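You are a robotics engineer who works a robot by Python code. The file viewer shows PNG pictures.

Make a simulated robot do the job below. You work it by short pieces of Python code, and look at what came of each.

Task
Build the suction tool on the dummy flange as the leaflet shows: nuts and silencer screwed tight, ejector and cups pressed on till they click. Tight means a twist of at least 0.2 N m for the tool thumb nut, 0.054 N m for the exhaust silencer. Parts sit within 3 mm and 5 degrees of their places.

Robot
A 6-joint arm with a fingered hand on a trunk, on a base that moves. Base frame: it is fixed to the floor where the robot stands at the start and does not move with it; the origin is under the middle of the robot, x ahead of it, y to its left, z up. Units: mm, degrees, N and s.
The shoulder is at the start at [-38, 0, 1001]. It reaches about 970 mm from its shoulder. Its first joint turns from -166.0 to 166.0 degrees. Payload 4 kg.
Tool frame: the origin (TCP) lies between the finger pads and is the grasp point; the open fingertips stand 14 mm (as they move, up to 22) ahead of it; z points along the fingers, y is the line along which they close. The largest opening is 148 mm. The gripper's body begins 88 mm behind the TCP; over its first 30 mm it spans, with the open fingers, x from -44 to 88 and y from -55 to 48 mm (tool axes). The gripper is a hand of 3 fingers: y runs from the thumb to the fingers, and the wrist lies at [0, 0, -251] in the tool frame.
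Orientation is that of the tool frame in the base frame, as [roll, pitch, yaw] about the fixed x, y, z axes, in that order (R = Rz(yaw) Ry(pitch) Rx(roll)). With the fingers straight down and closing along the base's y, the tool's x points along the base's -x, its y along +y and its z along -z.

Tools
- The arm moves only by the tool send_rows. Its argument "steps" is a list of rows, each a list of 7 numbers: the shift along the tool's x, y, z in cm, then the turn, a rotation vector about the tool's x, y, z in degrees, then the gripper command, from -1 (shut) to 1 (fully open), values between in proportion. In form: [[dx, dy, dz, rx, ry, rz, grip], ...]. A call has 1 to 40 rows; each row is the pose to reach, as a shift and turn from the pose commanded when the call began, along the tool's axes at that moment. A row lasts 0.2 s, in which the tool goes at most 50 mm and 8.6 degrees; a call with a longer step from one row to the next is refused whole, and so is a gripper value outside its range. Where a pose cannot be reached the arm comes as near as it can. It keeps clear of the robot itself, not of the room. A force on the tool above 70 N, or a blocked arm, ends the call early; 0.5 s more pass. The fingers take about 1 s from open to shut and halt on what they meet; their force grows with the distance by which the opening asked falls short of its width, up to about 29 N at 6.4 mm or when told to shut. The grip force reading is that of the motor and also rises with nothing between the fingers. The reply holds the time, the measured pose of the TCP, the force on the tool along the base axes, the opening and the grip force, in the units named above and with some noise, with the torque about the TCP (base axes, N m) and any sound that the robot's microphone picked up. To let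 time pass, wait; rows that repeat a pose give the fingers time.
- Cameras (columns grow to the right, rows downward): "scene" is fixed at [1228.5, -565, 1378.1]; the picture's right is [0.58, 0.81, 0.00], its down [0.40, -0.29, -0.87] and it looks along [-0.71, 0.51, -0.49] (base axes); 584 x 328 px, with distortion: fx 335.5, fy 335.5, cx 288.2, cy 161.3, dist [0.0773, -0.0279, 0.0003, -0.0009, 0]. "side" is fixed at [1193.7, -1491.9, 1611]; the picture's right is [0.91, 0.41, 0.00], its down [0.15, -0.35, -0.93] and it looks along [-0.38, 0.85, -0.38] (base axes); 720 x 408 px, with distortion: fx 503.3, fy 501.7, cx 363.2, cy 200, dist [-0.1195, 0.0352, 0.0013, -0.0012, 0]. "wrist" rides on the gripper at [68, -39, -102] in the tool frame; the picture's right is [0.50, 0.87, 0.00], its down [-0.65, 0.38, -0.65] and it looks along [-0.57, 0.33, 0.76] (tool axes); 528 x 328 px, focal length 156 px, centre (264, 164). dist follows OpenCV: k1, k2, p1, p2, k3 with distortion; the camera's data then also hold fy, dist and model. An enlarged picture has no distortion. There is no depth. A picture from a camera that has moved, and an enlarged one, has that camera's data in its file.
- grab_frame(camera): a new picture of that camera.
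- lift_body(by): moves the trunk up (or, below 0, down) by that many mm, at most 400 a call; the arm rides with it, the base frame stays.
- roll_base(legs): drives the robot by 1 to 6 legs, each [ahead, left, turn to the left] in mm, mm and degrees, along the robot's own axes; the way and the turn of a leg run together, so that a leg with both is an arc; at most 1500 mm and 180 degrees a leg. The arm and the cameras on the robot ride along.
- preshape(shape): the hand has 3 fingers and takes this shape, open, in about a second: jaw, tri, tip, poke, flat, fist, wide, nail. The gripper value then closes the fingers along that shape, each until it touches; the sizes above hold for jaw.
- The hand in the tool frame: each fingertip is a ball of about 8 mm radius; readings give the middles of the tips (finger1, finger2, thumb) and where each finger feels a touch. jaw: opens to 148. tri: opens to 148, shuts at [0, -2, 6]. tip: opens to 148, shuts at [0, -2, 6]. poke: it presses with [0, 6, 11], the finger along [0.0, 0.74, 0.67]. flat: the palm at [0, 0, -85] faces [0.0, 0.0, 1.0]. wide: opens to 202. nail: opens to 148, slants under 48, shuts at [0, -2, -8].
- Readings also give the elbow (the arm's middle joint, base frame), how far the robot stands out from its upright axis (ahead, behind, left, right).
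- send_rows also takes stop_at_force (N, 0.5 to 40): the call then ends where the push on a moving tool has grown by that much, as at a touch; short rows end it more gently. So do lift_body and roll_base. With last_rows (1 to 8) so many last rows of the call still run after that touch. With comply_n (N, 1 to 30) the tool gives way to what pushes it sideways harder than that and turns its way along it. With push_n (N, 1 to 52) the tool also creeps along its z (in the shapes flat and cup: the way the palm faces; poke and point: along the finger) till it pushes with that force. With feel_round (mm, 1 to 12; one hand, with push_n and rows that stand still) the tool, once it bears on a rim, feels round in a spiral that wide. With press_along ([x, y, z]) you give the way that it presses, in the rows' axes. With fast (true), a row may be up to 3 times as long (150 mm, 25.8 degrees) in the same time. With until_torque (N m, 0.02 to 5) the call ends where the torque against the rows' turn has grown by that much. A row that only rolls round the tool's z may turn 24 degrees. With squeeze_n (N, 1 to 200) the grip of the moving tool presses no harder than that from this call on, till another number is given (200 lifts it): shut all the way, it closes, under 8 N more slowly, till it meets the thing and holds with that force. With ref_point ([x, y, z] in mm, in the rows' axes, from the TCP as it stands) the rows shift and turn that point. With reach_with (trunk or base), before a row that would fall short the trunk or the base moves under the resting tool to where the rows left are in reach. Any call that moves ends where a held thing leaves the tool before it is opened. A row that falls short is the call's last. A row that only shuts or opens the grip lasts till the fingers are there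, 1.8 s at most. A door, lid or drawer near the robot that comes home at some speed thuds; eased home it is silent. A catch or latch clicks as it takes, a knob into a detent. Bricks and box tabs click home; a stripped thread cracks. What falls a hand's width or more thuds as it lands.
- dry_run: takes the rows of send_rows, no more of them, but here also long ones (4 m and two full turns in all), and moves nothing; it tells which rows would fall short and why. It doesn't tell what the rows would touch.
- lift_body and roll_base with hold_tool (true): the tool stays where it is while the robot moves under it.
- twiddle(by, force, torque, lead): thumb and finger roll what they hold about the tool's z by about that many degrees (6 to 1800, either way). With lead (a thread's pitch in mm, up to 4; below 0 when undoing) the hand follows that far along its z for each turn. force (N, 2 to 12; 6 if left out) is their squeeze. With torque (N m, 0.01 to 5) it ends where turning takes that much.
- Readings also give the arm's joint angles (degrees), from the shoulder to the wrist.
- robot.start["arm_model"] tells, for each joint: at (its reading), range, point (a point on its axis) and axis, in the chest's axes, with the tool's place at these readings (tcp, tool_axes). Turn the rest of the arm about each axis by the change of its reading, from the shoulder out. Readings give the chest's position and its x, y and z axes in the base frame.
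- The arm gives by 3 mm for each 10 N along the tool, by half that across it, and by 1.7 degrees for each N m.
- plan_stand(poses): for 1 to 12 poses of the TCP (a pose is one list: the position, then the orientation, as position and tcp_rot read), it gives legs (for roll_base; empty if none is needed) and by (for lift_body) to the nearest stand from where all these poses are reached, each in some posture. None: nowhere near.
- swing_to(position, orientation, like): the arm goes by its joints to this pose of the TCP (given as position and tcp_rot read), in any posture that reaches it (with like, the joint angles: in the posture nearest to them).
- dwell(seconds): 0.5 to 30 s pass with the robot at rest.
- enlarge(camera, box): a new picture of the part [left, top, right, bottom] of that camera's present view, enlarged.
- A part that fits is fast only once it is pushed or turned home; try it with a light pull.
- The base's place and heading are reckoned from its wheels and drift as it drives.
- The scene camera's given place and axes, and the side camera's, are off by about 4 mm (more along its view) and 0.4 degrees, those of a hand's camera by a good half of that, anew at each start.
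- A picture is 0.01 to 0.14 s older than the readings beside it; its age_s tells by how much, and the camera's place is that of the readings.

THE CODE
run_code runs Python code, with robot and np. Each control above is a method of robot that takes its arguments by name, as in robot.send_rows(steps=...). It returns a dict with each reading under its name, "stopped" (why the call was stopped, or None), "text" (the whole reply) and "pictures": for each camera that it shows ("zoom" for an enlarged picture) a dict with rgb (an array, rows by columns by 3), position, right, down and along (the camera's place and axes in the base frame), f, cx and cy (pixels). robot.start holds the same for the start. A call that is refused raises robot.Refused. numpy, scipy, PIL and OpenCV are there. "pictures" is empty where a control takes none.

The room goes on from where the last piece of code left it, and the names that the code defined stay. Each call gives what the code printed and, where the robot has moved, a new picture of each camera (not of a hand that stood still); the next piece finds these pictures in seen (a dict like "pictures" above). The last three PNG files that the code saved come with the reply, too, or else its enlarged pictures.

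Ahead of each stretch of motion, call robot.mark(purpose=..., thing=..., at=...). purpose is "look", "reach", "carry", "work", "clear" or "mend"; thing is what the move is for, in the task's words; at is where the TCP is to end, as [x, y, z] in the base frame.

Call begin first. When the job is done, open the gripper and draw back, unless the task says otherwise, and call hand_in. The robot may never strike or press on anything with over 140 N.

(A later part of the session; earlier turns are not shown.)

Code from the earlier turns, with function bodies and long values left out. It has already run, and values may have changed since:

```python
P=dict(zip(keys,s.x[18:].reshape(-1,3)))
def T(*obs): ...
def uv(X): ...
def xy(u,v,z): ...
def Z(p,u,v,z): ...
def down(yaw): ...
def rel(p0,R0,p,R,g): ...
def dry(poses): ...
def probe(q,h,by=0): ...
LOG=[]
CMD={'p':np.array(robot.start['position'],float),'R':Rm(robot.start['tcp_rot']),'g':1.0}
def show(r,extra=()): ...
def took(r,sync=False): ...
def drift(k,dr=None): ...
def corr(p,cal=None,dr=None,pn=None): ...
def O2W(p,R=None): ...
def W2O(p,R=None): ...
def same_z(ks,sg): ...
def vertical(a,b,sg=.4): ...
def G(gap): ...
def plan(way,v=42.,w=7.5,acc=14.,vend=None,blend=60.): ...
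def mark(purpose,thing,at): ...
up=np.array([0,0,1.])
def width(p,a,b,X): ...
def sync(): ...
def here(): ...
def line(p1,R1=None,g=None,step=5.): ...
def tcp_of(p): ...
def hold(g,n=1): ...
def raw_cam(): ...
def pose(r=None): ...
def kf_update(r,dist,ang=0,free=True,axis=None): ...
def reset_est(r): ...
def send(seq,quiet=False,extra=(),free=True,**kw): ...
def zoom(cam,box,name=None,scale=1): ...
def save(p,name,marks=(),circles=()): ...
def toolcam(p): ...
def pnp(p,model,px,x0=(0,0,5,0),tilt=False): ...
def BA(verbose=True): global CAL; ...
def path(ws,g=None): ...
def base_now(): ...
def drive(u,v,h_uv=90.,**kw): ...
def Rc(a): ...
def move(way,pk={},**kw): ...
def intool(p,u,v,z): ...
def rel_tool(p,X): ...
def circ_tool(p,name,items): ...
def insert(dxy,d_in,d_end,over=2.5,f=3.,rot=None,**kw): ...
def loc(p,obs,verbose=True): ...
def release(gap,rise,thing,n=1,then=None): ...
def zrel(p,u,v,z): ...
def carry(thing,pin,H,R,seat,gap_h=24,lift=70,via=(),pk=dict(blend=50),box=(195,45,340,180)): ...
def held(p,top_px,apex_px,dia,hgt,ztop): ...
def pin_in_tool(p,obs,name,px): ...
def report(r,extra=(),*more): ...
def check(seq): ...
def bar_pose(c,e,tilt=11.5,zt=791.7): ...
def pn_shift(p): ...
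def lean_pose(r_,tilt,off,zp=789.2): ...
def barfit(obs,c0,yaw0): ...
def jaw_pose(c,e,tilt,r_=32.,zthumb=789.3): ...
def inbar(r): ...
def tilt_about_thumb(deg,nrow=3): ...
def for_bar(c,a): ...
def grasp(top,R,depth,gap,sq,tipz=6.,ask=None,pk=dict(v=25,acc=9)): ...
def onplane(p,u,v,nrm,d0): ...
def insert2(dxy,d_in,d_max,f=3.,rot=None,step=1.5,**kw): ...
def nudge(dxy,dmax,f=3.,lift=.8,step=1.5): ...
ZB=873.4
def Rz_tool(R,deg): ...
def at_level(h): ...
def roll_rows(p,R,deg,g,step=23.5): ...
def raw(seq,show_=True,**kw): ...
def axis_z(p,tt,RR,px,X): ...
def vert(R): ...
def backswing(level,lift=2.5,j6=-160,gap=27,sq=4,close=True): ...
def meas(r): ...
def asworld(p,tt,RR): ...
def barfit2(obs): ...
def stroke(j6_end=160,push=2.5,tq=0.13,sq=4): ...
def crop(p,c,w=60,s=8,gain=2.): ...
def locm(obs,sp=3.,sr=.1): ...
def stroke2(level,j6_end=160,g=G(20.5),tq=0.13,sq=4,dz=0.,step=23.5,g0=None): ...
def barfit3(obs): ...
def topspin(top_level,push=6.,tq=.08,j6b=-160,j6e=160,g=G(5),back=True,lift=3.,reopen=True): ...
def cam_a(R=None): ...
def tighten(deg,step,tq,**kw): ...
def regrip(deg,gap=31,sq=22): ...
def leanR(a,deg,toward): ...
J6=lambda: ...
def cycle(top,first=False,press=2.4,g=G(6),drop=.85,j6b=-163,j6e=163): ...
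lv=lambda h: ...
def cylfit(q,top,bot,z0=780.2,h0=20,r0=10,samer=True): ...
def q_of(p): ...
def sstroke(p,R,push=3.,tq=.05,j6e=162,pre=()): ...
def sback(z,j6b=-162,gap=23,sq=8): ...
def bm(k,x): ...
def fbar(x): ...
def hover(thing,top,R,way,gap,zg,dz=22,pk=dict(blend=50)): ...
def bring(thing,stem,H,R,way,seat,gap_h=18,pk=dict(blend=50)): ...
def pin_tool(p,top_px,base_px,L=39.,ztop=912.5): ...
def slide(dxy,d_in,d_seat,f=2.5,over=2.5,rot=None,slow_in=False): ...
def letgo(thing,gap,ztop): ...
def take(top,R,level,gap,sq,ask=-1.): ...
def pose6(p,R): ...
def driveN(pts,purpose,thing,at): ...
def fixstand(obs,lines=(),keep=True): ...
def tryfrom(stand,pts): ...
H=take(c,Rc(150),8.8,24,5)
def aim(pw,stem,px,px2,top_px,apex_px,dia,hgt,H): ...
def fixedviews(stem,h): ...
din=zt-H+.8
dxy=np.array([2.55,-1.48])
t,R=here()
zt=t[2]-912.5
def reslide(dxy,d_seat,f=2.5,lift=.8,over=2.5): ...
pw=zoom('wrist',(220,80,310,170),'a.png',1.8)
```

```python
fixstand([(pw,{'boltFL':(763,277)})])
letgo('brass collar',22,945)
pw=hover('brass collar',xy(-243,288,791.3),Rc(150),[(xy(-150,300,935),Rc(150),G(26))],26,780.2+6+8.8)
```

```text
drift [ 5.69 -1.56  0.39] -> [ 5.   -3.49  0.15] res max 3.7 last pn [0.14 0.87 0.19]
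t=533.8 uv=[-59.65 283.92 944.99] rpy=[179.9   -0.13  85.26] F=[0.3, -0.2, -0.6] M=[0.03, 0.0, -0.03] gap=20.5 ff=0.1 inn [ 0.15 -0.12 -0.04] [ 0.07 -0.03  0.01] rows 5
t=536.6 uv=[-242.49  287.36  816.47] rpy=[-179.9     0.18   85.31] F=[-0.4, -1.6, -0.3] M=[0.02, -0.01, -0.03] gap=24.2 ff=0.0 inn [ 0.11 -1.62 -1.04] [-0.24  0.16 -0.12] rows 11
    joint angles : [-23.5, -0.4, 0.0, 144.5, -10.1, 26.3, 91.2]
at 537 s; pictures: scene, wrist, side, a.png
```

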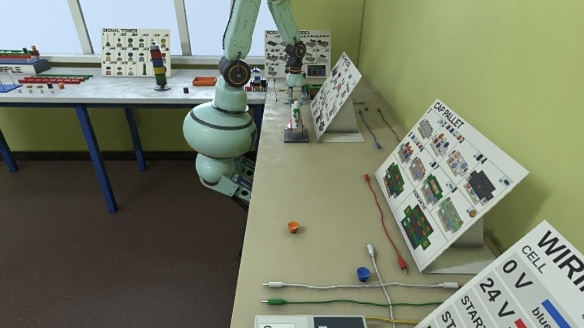

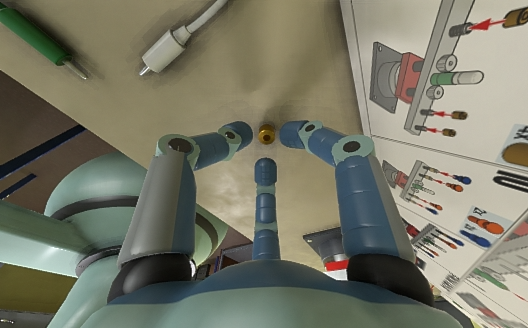

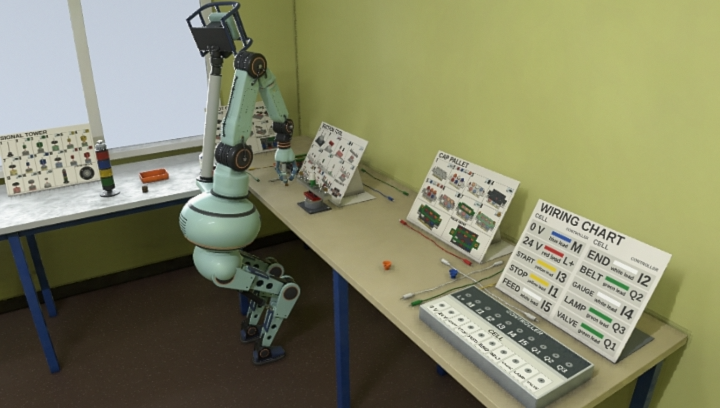

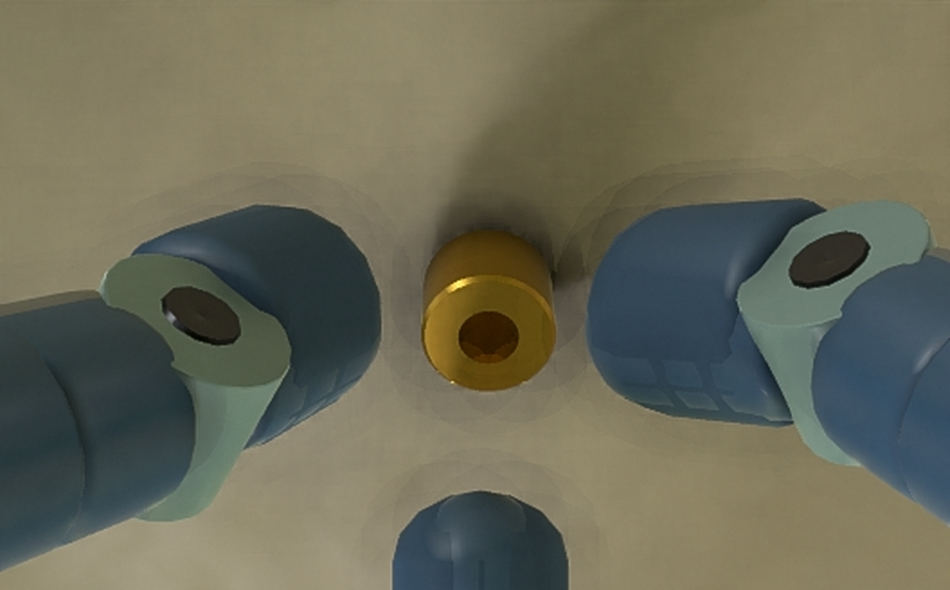

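```python
c=zrel(pw,489,337,791.3); print(uv(c))
H=take(c,Rc(150),8.8,24,5); print(H)
r=LOG[-1]; assert len(r.get('touch',[]))==3 and 9<r['finger_gap']<16
p,R=here()
pw=bring('brass collar','s2',H,Rc(150),[(p+up*70,R,None),(xy(-150,300,968),Rc(150),None),(xy(60,290,975),Rc(150),None)],17,gap_h=22)
```

```text
[-239.59  287.07  791.3 ]
   resid [-0.5  -0.42]
t=539.0 uv=[-239.54  287.13  794.74] rpy=[179.97  -0.02  85.37] F=[-0.1, 0.4, 0.7] M=[0.01, 0.0, -0.03] gap=11.1 ff=4.6 inn [ 0.17  0.04 -0.61] [ 0.04 -0.11 -0.08] rows 3
    mean force : [0.02, -0.04, -0.11]
    fingertips : [[11.9, 6.7, 6.7], [-11.5, 8.4, 6.1], [0.3, -11.7, 6.3]]
    touch : [[6.6, 4.4, 6.3], [-6.2, 4.7, 5.7], [-0.7, -6.5, 5.6]]
14.536518954472967
t=542.6 uv=[131.36 284.6  948.25] rpy=[179.97  -0.06  85.38] F=[0.0, -0.5, -0.5] M=[0.04, -0.01, 0.03] gap=11.1 ff=4.5 inn [ 1.62 -0.01 -1.44] [ 0.08 -0.04 -0.03] rows 17
    fingertips : [[12.2, 8.1, 4.9], [-12.9, 7.5, 6.3], [-0.4, -12.9, 6.4]]
    touch : [[7.6, 5.0, 6.1], [-7.2, 4.7, 5.6], [0.1, -6.7, 6.2]]
    joint angles : [50.0, -1.9, 0.0, 119.8, 10.5, 55.1, 3.4]
at 543 s; pictures: scene, wrist, side, a.png
```

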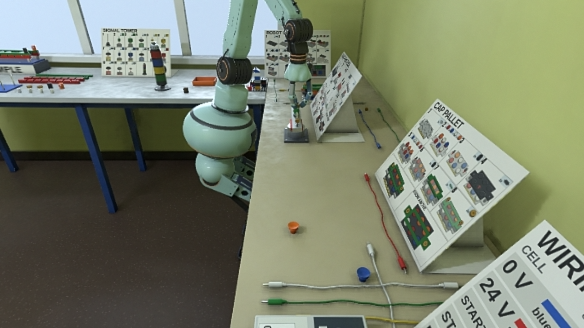

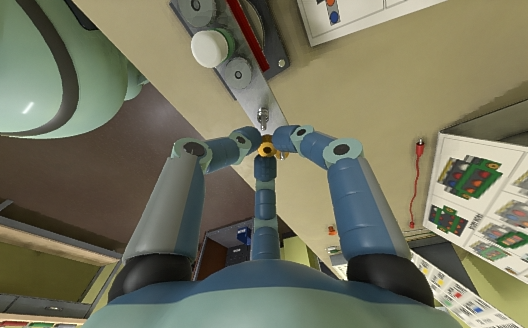

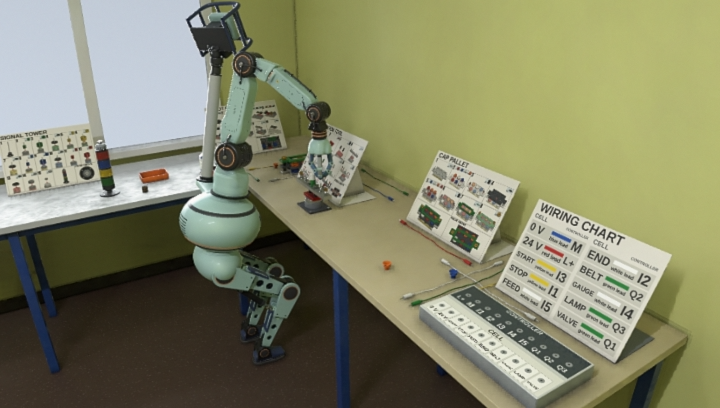

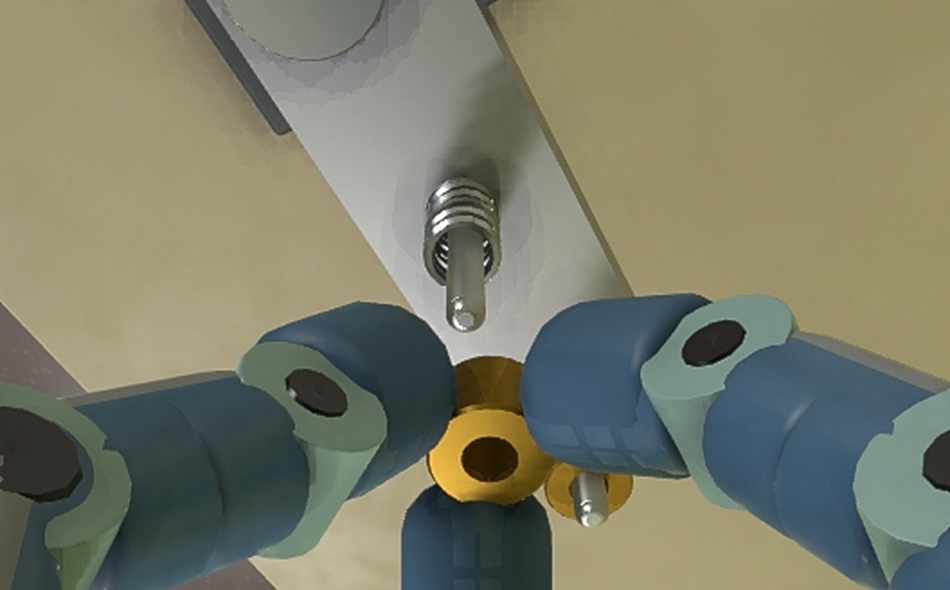

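```python
pw=zoom('wrist',(220,80,310,170),'a.png',1.8)
a,tt,bb,zt=aim(pw,'s2',(464,320),(592,519),(490,458),(490,356),15.7,11,H)
fv=fixedviews('s2',zt-H+11)
```

```text
-1.5 [ 0.57 -2.58 34.25] 43.28
0 [-0.13 -2.18 35.75] 43.77
1.5 [-0.84 -1.78 37.25] 44.25
held top [0.07 1.45 3.54] bottom [ 0.27  1.45 14.54]
dxy [-0.4  -3.64] top offset uv [-3.05 -2.  ]
scene stem [466.2 361.6] up [   2.7 -205.7] u [0.25 2.43] v [ 6.68 -0.04]
side stem [580.7 417.5] up [  -6.9 -177.9] u [2.66 1.72] v [ 5.23 -1.08]
at 543 s; pictures: a.png, b.png, c.png
```

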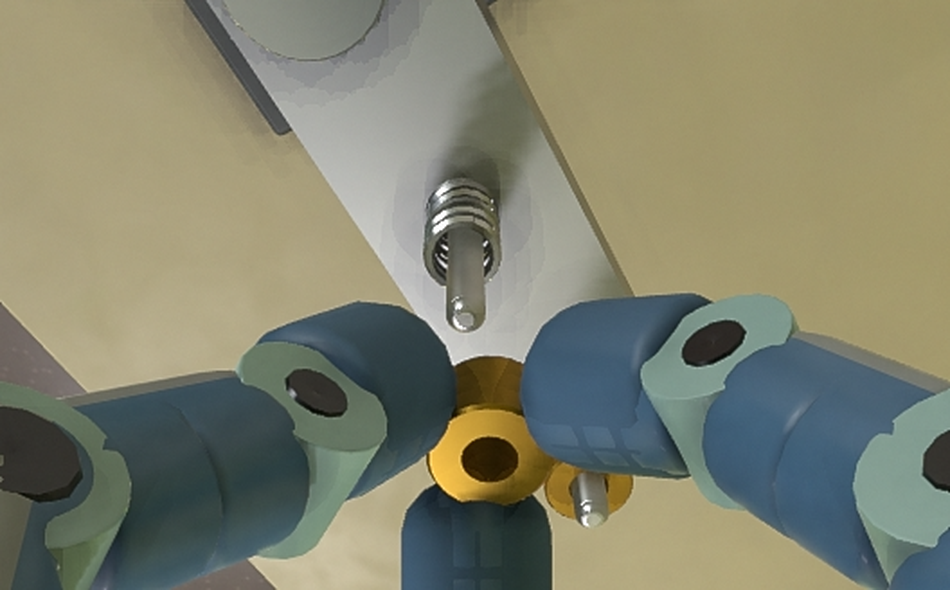

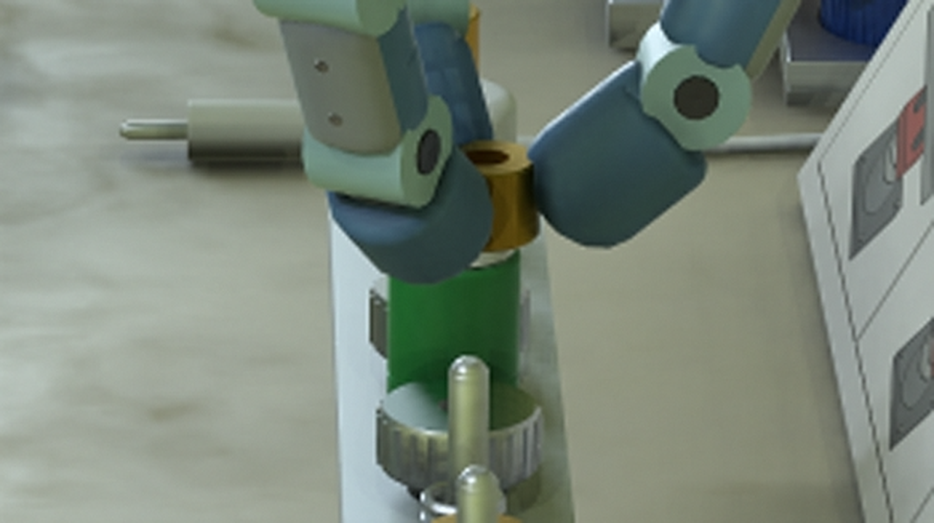

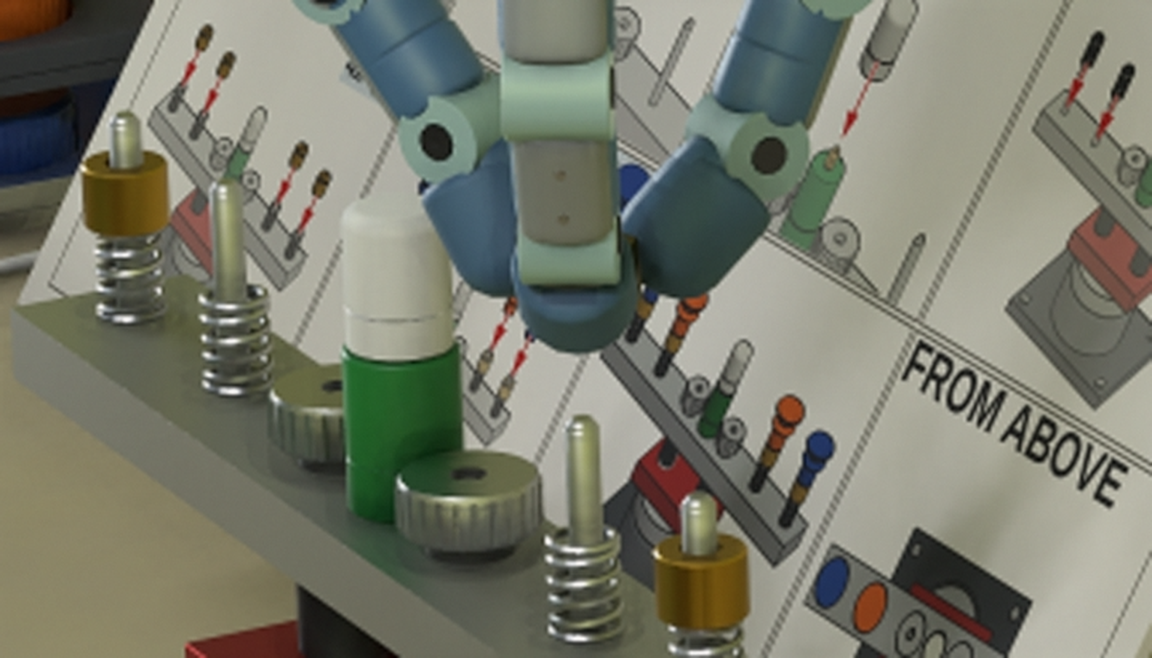

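```python
din=zt-H+.3; dxy=np.array([-.55,-3.5])
d=slide(dxy,din,din+22,slow_in=True)
pw=zoom('wrist',(220,80,310,170),'a.png',1.8)
```

```text
t=544.9 uv=[128.61 282.67 925.63] rpy=[179.91  -0.02  85.36] F=[0.6, -1.1, -0.5] M=[0.0, 0.02, 0.02] gap=10.7 ff=5.0 inn [ 0.44  0.62 23.39] [ 0.03 -0.21 -0.04]
    STOP stopped in row 9: the force on the tool changed by as much as was asked; the commanded pos
    fingertips : [[11.8, 7.9, 5.9], [-11.6, 6.6, 6.2], [0.3, -10.7, 5.5]]
    touch : [[6.8, 4.7, 6.0], [-7.2, 5.1, 6.1], [0.5, -5.4, 5.5]]
    went down 22.6 pin at 21.5 seat at 43.5
at 545 s; pictures: scene, wrist, side, a.png
```

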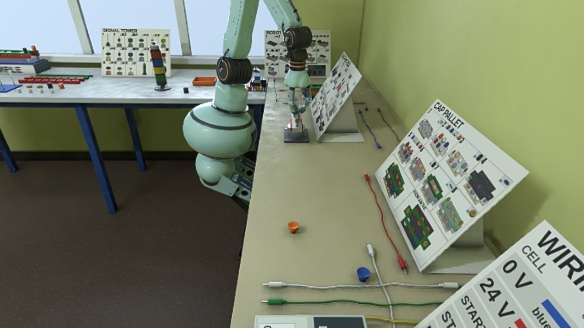

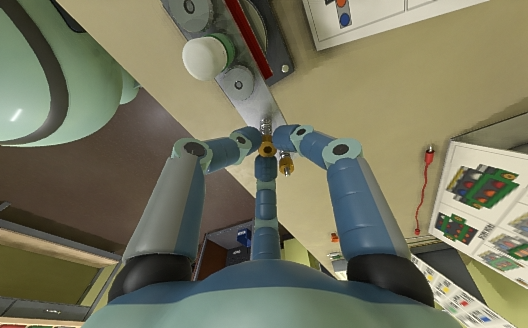

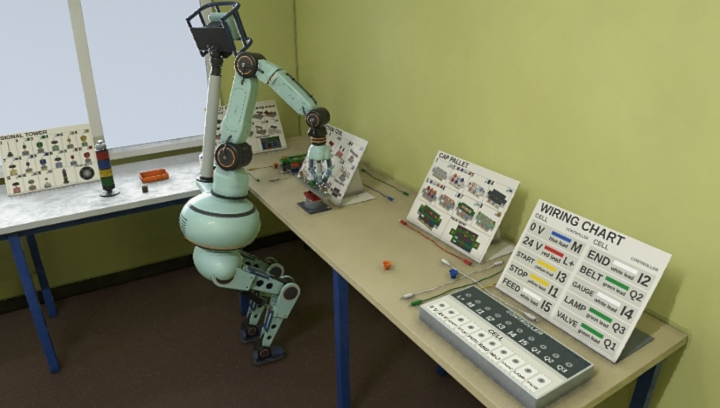

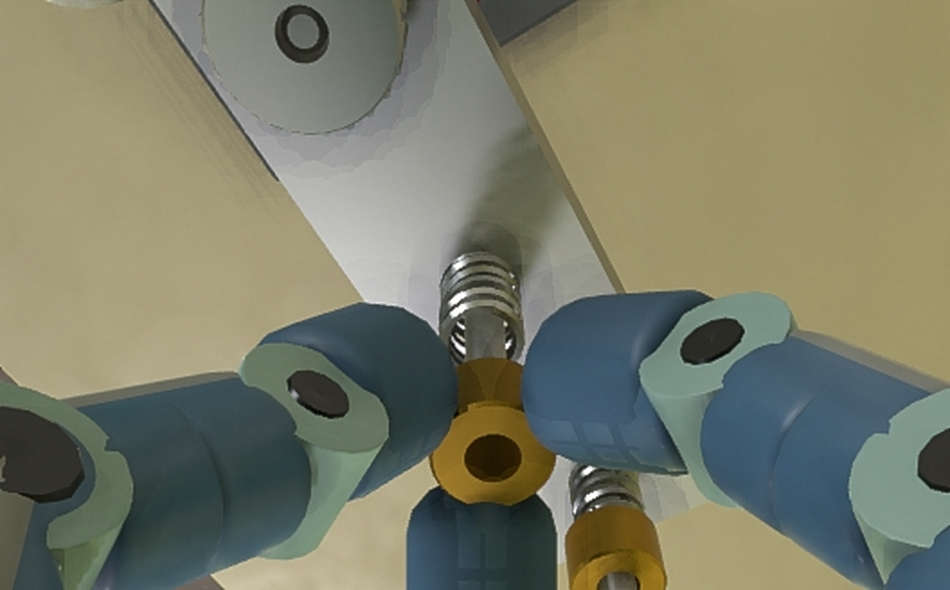

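```python
t,R=here(); zt=t[2]-912.5
tt,bb=held(pw,(493,457),(491,358),15.7,11,H-11)
print('stem',intool(pw,485,345,zt+17))
fv=fixedviews('s2',11)
```

```text
held top [0.39 1.7  3.54] bottom [ 0.08  1.71 14.54]
stem [ 0.55  0.91 30.13]
scene stem [466.2 295.8] up [  0.9 -69.7] u [0.25 2.43] v [ 6.68 -0.04]
side stem [578.6 358.9] up [ -2.4 -60.5] u [2.66 1.72] v [ 5.23 -1.08]
at 545 s; pictures: b.png, c.png
```

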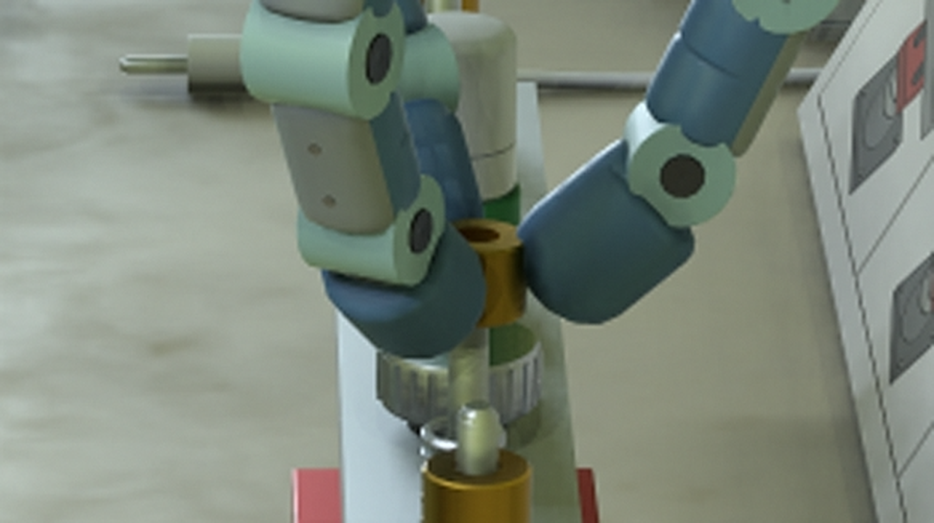

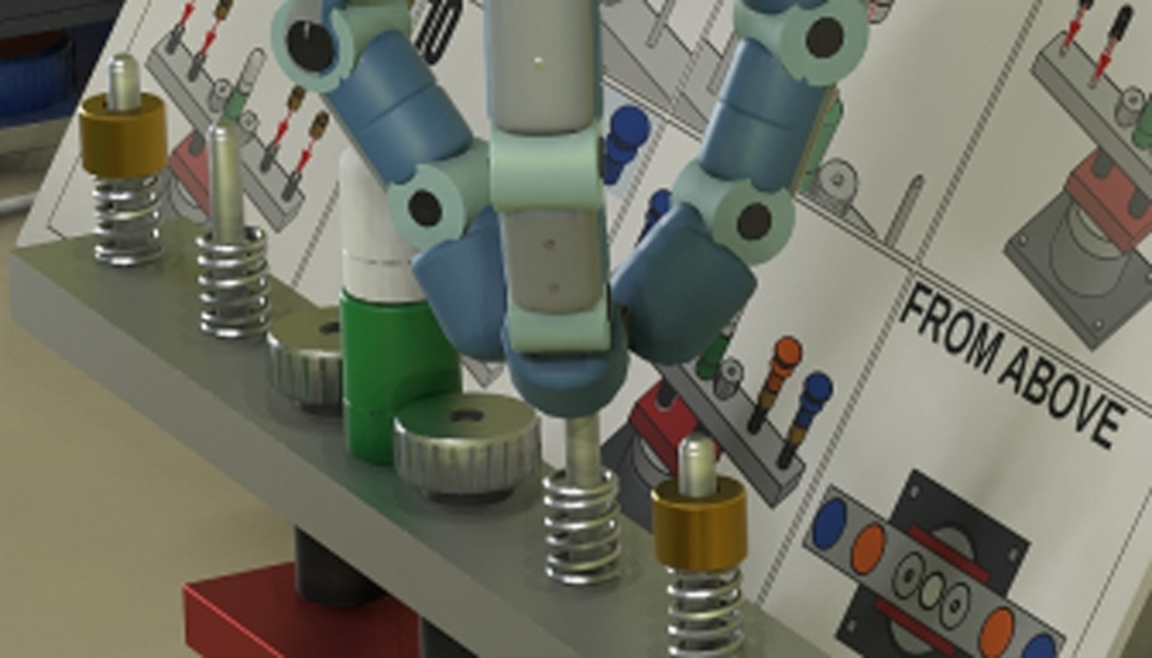

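```python
d=reslide((-1.0,0.0),21,lift=.3,f=3)
pw=zoom('wrist',(220,80,310,170),'a.png',1.8)
```

```text
t=548.0 uv=[128.96 282.06 906.37] rpy=[179.88  -0.03  85.35] F=[-0.6, 0.8, 1.5] M=[0.0, 0.0, -0.01] gap=10.8 ff=4.7 inn [0.08 1.01 4.24] [ 0.01 -0.09 -0.03]
    STOP stopped in row 13: the force on the tool changed by as much as was asked; the commanded po
    fingertips : [[11.6, 7.1, 6.2], [-11.6, 6.6, 6.2], [0.3, -10.7, 5.5]]
    touch : [[7.3, 4.8, 6.0], [-7.3, 4.6, 6.1], [-0.9, -5.6, 6.4]]
    went down 19.3 seat at 21
at 548 s; pictures: scene, wrist, side, a.png
```

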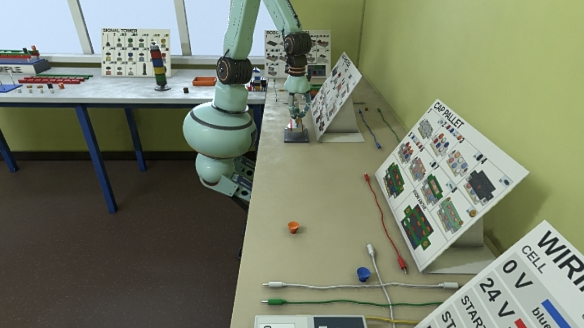

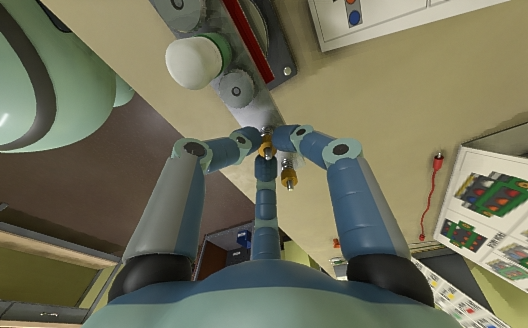

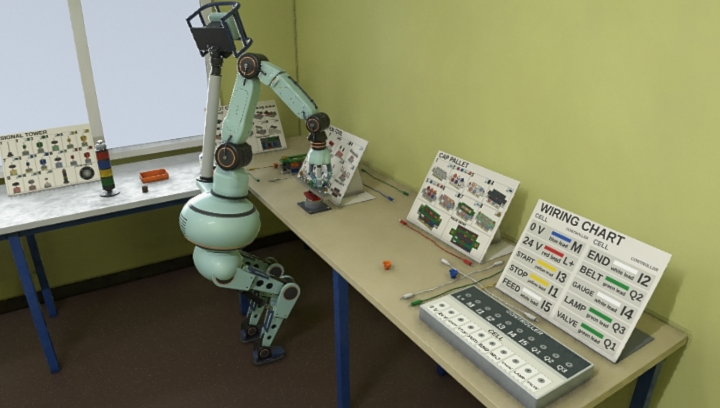

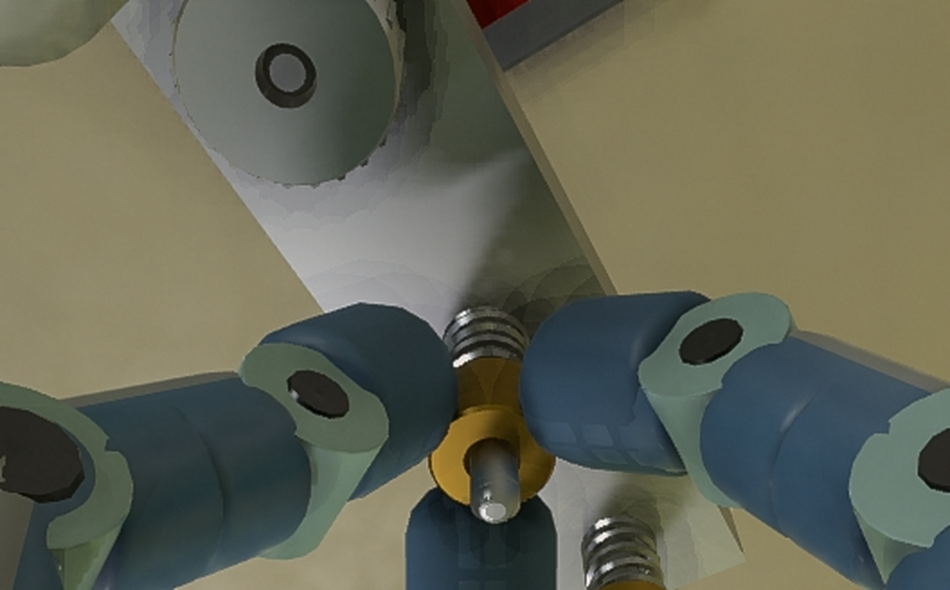

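```python
import types
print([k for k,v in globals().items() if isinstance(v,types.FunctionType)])
print(robot.start['arm_model'])
# earlier poses behind the leaflet
for i,r in enumerate(LOG):
    if isinstance(r,dict) and 'position' in r:
        q=uv(np.array(r['position']))
        if q[1]>500 and q[0]<150: print(i,r['time_s'],q.round(0),r['tcp_rot'],'elbow',uv(np.array(r['elbow'])).round(0),'base',uv(np.r_[r['robot x, y, heading'][:2],0]).round(0),r['joint angles'])
```

```text
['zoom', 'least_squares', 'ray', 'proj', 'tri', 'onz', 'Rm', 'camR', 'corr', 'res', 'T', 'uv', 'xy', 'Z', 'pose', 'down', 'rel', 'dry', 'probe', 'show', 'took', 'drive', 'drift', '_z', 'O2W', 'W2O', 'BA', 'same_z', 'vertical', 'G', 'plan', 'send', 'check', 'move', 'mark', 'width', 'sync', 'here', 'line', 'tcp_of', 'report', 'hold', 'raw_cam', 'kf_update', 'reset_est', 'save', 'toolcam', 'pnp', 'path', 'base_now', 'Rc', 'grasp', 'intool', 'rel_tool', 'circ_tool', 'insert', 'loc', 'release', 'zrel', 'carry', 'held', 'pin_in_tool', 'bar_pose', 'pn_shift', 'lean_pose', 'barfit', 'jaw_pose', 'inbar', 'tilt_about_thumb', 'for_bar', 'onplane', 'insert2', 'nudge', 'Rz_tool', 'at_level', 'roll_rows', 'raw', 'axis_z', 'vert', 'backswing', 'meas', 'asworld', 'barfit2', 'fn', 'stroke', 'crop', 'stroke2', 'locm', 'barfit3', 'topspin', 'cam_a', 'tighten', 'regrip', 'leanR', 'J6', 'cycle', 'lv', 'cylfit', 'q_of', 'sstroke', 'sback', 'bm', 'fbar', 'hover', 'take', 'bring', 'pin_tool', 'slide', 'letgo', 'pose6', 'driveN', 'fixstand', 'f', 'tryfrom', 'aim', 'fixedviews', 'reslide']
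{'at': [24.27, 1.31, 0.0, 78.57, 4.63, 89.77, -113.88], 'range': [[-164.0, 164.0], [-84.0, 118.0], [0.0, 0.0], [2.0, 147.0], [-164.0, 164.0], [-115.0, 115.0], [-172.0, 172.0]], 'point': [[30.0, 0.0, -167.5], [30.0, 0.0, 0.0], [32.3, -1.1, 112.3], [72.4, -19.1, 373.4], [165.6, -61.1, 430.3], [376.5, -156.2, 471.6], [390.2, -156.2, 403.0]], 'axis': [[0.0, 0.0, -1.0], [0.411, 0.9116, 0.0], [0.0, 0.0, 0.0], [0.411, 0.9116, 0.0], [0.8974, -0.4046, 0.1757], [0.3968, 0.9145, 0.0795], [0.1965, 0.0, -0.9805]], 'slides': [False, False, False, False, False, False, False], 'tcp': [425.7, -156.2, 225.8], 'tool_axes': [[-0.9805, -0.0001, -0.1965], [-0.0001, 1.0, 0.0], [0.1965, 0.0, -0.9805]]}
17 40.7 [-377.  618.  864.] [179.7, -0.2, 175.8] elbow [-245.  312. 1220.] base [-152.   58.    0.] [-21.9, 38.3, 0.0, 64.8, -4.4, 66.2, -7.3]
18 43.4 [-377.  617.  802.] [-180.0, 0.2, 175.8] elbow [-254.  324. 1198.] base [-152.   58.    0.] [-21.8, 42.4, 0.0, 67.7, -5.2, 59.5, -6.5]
at 548 s; pictures: none, as the robot has not moved
```

```python
def leafpts(u0,u1,v0,vt,zt):
    return np.array([[u,v0+(vt-v0)*s,780+(zt-780)*s] for u in np.linspace(u0,u1,60) for s in np.linspace(0,1,30)])
LF=leafpts(-316,112,368,521,1041); LFc=leafpts(366,788,537,688,1043)
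def segd(Pn,a,b):
    d=b-a; t=np.clip((Pn-a)@d/(d@d),0,1); return np.linalg.norm(Pn-a-t[:,None]*d,axis=1).min()
def clear_(p,R,sh,Pn):
    q=uv(p); ax=lambda w:uv(p+R@np.array(w,float))
    W=ax([0,0,-251]); out={}
    out['tips']=segd(Pn,ax([0,0,0]),ax([0,0,-20]))-32
    out['knuckles']=segd(Pn,ax([0,0,-60]),ax([0,0,-100]))-64
    out['body']=segd(Pn,ax([0,0,-100]),W)-56
    out['cam']=segd(Pn,ax([68,-39,-102]),ax([50,-29,-135]))-30
    d=W-sh; D=np.linalg.norm(d); L1,L2=376.,347.7
    hz=np.r_[d[:2],0]/np.linalg.norm(d[:2]); el=np.arctan2(d[2],np.linalg.norm(d[:2]))+np.arccos(np.clip((L1**2+D**2-L2**2)/(2*L1*D),-1,1))
    E=sh+L1*(hz*np.cos(el)+np.array([0,0,1])*np.sin(el)); f_=(E-W)/L2; n=np.cross(np.cross(f_,[0,0,1]),f_); n/=np.linalg.norm(n)
    out['forearm']=segd(Pn,W,E+n*37)-42
    return out,D
def minclear(seq,Pn,sh=None):
    if sh is None: sh=uv(O2W(np.array(LOG[-1]['chest position'])+30*np.array(LOG[-1]['chest axes'][0])))
    o=[clear_(*O2W(p,R),sh,Pn) for p,R,g in seq]
    return {k:round(min(x[0][k] for x in o)) for k in o[0][0]}, round(max(x[1] for x in o)), sh.round(0)
p,R=here()
cD=P['collarD']; gp=np.r_[cD[:2],795.]
way=[(np.r_[p[:2],975],R,G(22)),(xy(-90,410,1090),Rc(150),G(26)),(xy(-215,610,1095),Rc(150),G(26)),(np.r_[cD[:2],990],Rc(150),G(26)),(gp,Rc(150),G(26))]
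seq=plan(way,blend=50); print(len(seq),check(seq),minclear(seq,LF))
print(minclear(seq[-1:],LF))
z1=zoom('scene',(320,70,400,150),'a.png',1.6); z2=zoom('side',(330,130,420,220),'b.png',1.3)
```

```text
25 every row is in reach ({'tips': 20, 'knuckles': 48, 'body': 65, 'cam': 120, 'forearm': 28}, 679, array([-141.,   21., 1000.]))
({'tips': 187, 'knuckles': 114, 'body': 65, 'cam': 155, 'forearm': 28}, 630, array([-141.,   21., 1000.]))
at 548 s; pictures: scene, wrist, side, a.png, b.png
```

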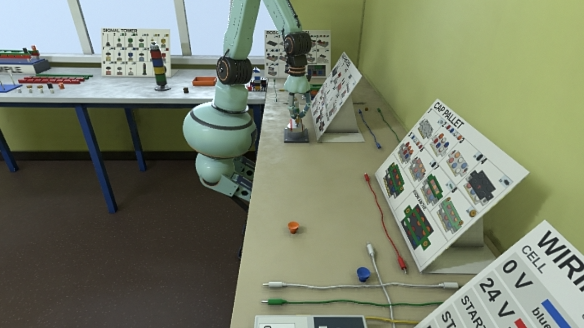

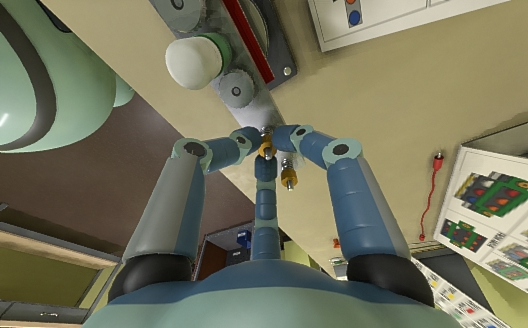

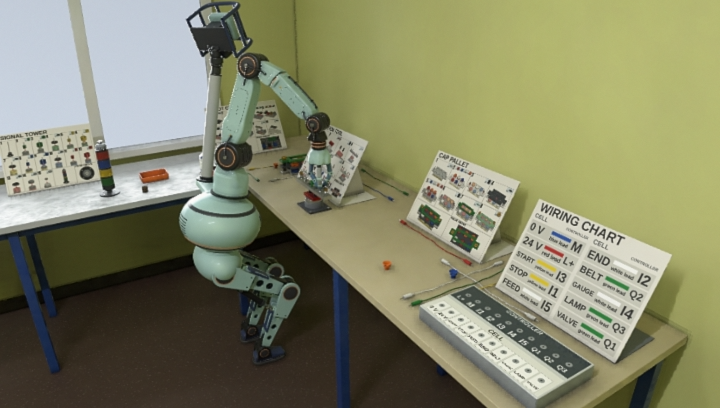

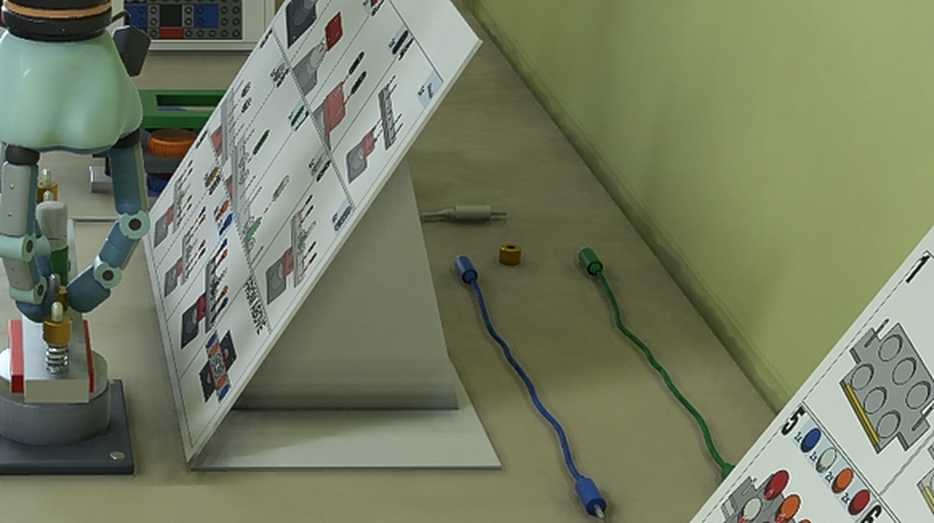

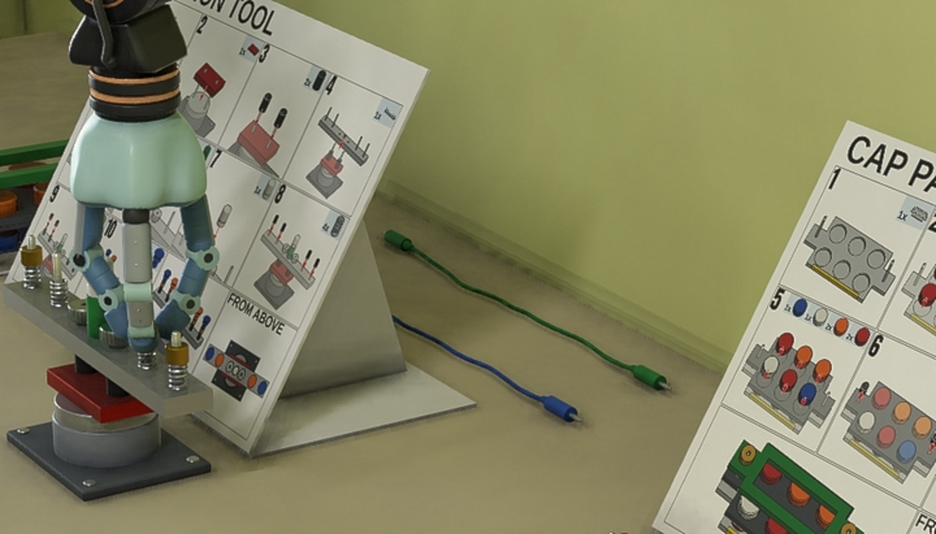

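```python
letgo('brass collar',22,950)
p,R=here()
way=[(np.r_[p[:2],975],R,G(22)),(xy(-90,395,1098),Rc(150),G(26)),(xy(-215,618,1100),Rc(150),G(26)),(np.r_[cD[:2],990],Rc(150),G(26))]
seq=plan(way+[(gp,Rc(150),G(26))],blend=50); print(len(seq),check(seq),minclear(seq,LF))
pw=hover('brass collar',cD,Rc(150),way,26,795,dz=24)
z1=zoom('scene',(300,20,400,130),'b.png',1.6)
```

```text
t=550.0 uv=[128.81 282.65 950.15] rpy=[179.84  -0.04  85.35] F=[-0.3, -0.1, 0.4] M=[0.0, -0.01, -0.01] gap=21.9 ff=0.0 inn [0.81 2.16 0.41] [ 0.04 -0.11 -0.01] rows 5
24 every row is in reach ({'tips': 26, 'knuckles': 54, 'body': 65, 'cam': 120, 'forearm': 28}, 686, array([-141.,   21., 1000.]))
t=555.0 uv=[-240.65  638.64  818.17] rpy=[-179.83    0.02   85.75] F=[0.8, -0.5, -0.1] M=[0.0, 0.0, 0.0] gap=24.1 ff=0.1 inn [-3.25 -1.76 -0.87] [-0.01  0.17  0.35] rows 25
    joint angles : [-10.8, 38.5, 0.0, 71.4, -2.4, 59.2, 70.3]
at 555 s; pictures: scene, wrist, side, a.png, b.png
```

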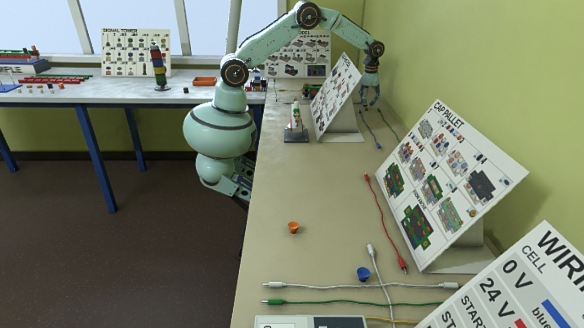

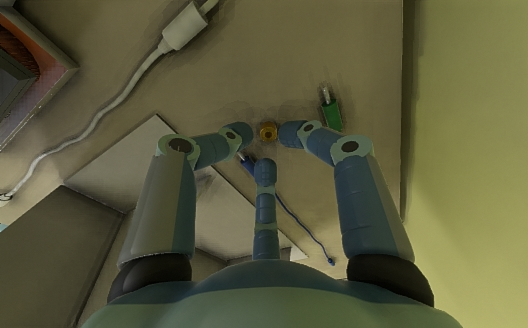

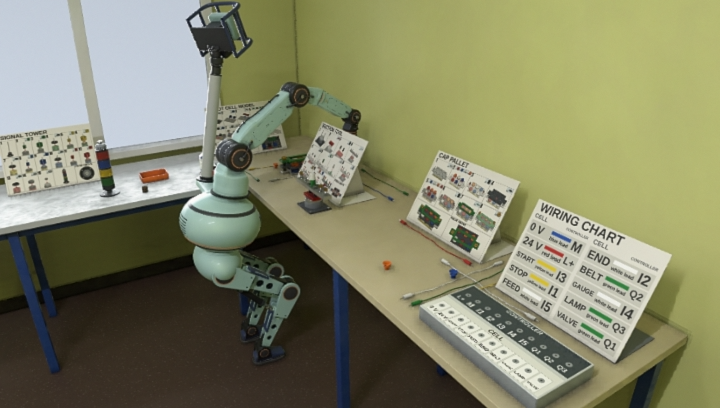

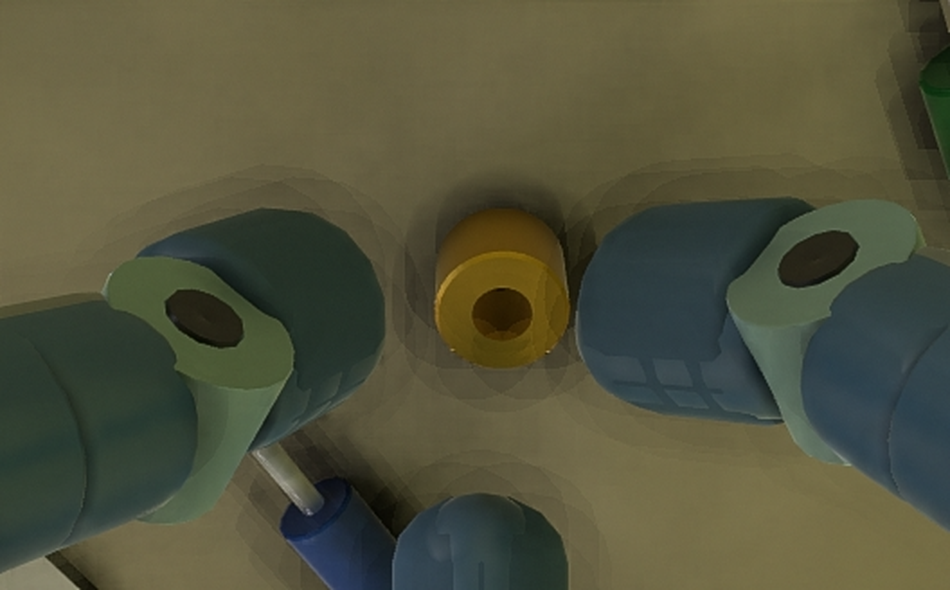

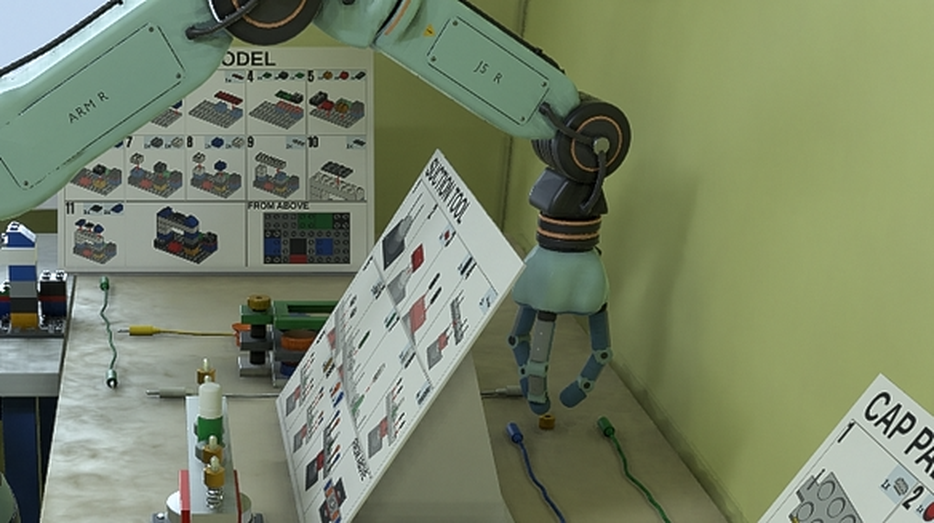

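```python
c=zrel(pw,502,314,791.3); print(uv(c))
for px in((345,485),(395,540),(265,455)):
    d=uv(zrel(pw,*px,786))[:2]-uv(c)[:2]; print(d.round(1),np.linalg.norm(d).round(1),np.degrees(np.arctan2(d[1],d[0])).round())
    assert np.linalg.norm(d)>34
H=take(c,Rc(150),8.8,24,5); print(H)
```

```text
[-238.88  640.79  791.3 ]
[ 15.6 -33. ] 36.5 -65.0
[ 27.5 -32.3] 42.4 -50.0
[  6.  -39.5] 39.9 -81.0
   resid [-0.34  0.92]
t=557.6 uv=[-238.91  640.74  794.68] rpy=[-179.97    0.02   85.33] F=[-0.1, -0.2, -1.0] M=[0.0, 0.0, 0.01] gap=13.0 ff=5.3 inn [-0.12 -0.07 -0.72] [-0.03  0.09 -0.2 ] rows 3
    mean force : [0.01, 0.03, 0.84]
    fingertips : [[12.5, 6.5, 5.9], [-11.2, 6.9, 5.5], [-0.5, -13.7, 6.0]]
    touch : [[5.5, 4.5, 6.6], [-7.2, 3.3, 6.2], [0.5, -7.4, 6.0]]
14.48324777303128
at 558 s; pictures: scene, wrist, side
```

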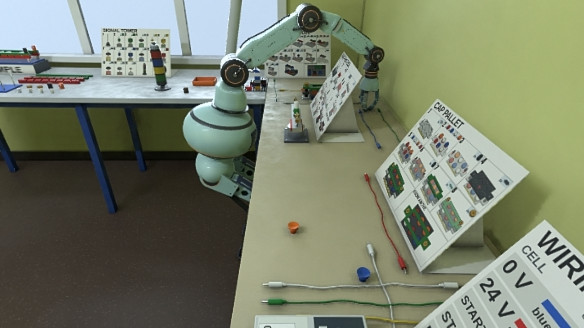

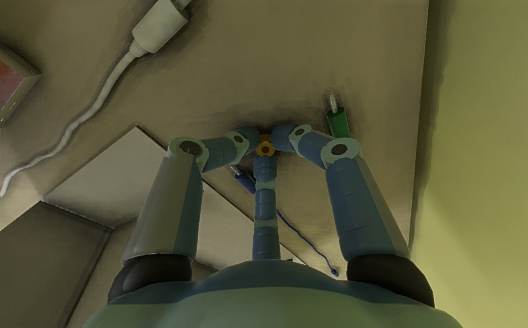

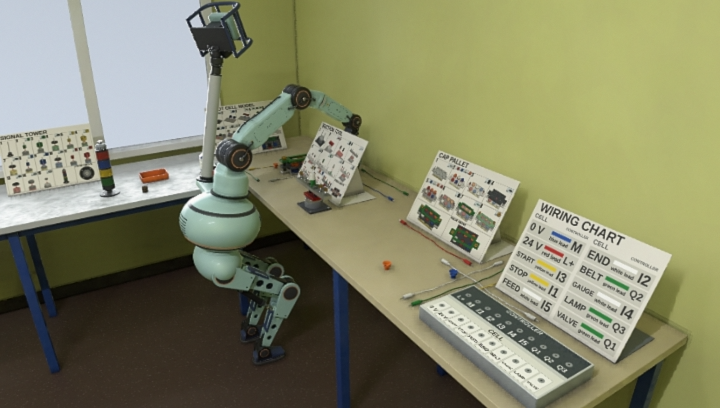

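```python
p,R=here()
way=[(np.r_[p[:2],990],R,None),(xy(-215,618,1100),Rc(150),None),(xy(-90,395,1098),Rc(150),None)]
tp=P['s3']+up*(H+22)
seq=plan(way+[(tp+up*22,R,None),(tp,R,None)],blend=50); print(len(seq),check(seq),minclear(seq,LF))
assert minclear(seq,LF)[0]['tips']>20
pw=bring('brass collar','s3',H,Rc(150),way,17,gap_h=22)
fv=fixedviews('s3',33)
```

```text
22 every row is in reach ({'tips': 28, 'knuckles': 54, 'body': 64, 'cam': 119, 'forearm': 33}, 685, array([-141.,   21., 1000.]))
t=562.4 uv=[-12.73 285.74 949.38] rpy=[-179.91    0.04   85.27] F=[-0.4, 0.6, 0.4] M=[0.01, 0.01, 0.0] gap=11.8 ff=4.8 inn [2.34 0.02 0.49] [-0.05  0.13 -0.18] rows 23
    fingertips : [[12.5, 6.5, 5.9], [-11.2, 6.9, 5.5], [-0.5, -13.7, 6.0]]
    touch : [[6.3, 3.6, 5.7], [-7.4, 4.5, 6.1], [0.1, -8.0, 6.3]]
    joint angles : [29.0, -16.5, 0.0, 133.2, 6.7, 53.7, 26.5]
scene stem [468. 355.] up [   2.2 -195.3] u [0.21 2.01] v [ 6.08 -0.03]
side stem [583.7 416.8] up [  -8.8 -173.8] u [2.38 1.54] v [ 5.03 -0.97]
at 562 s; pictures: scene, wrist, side, a.png, b.png, c.png
```

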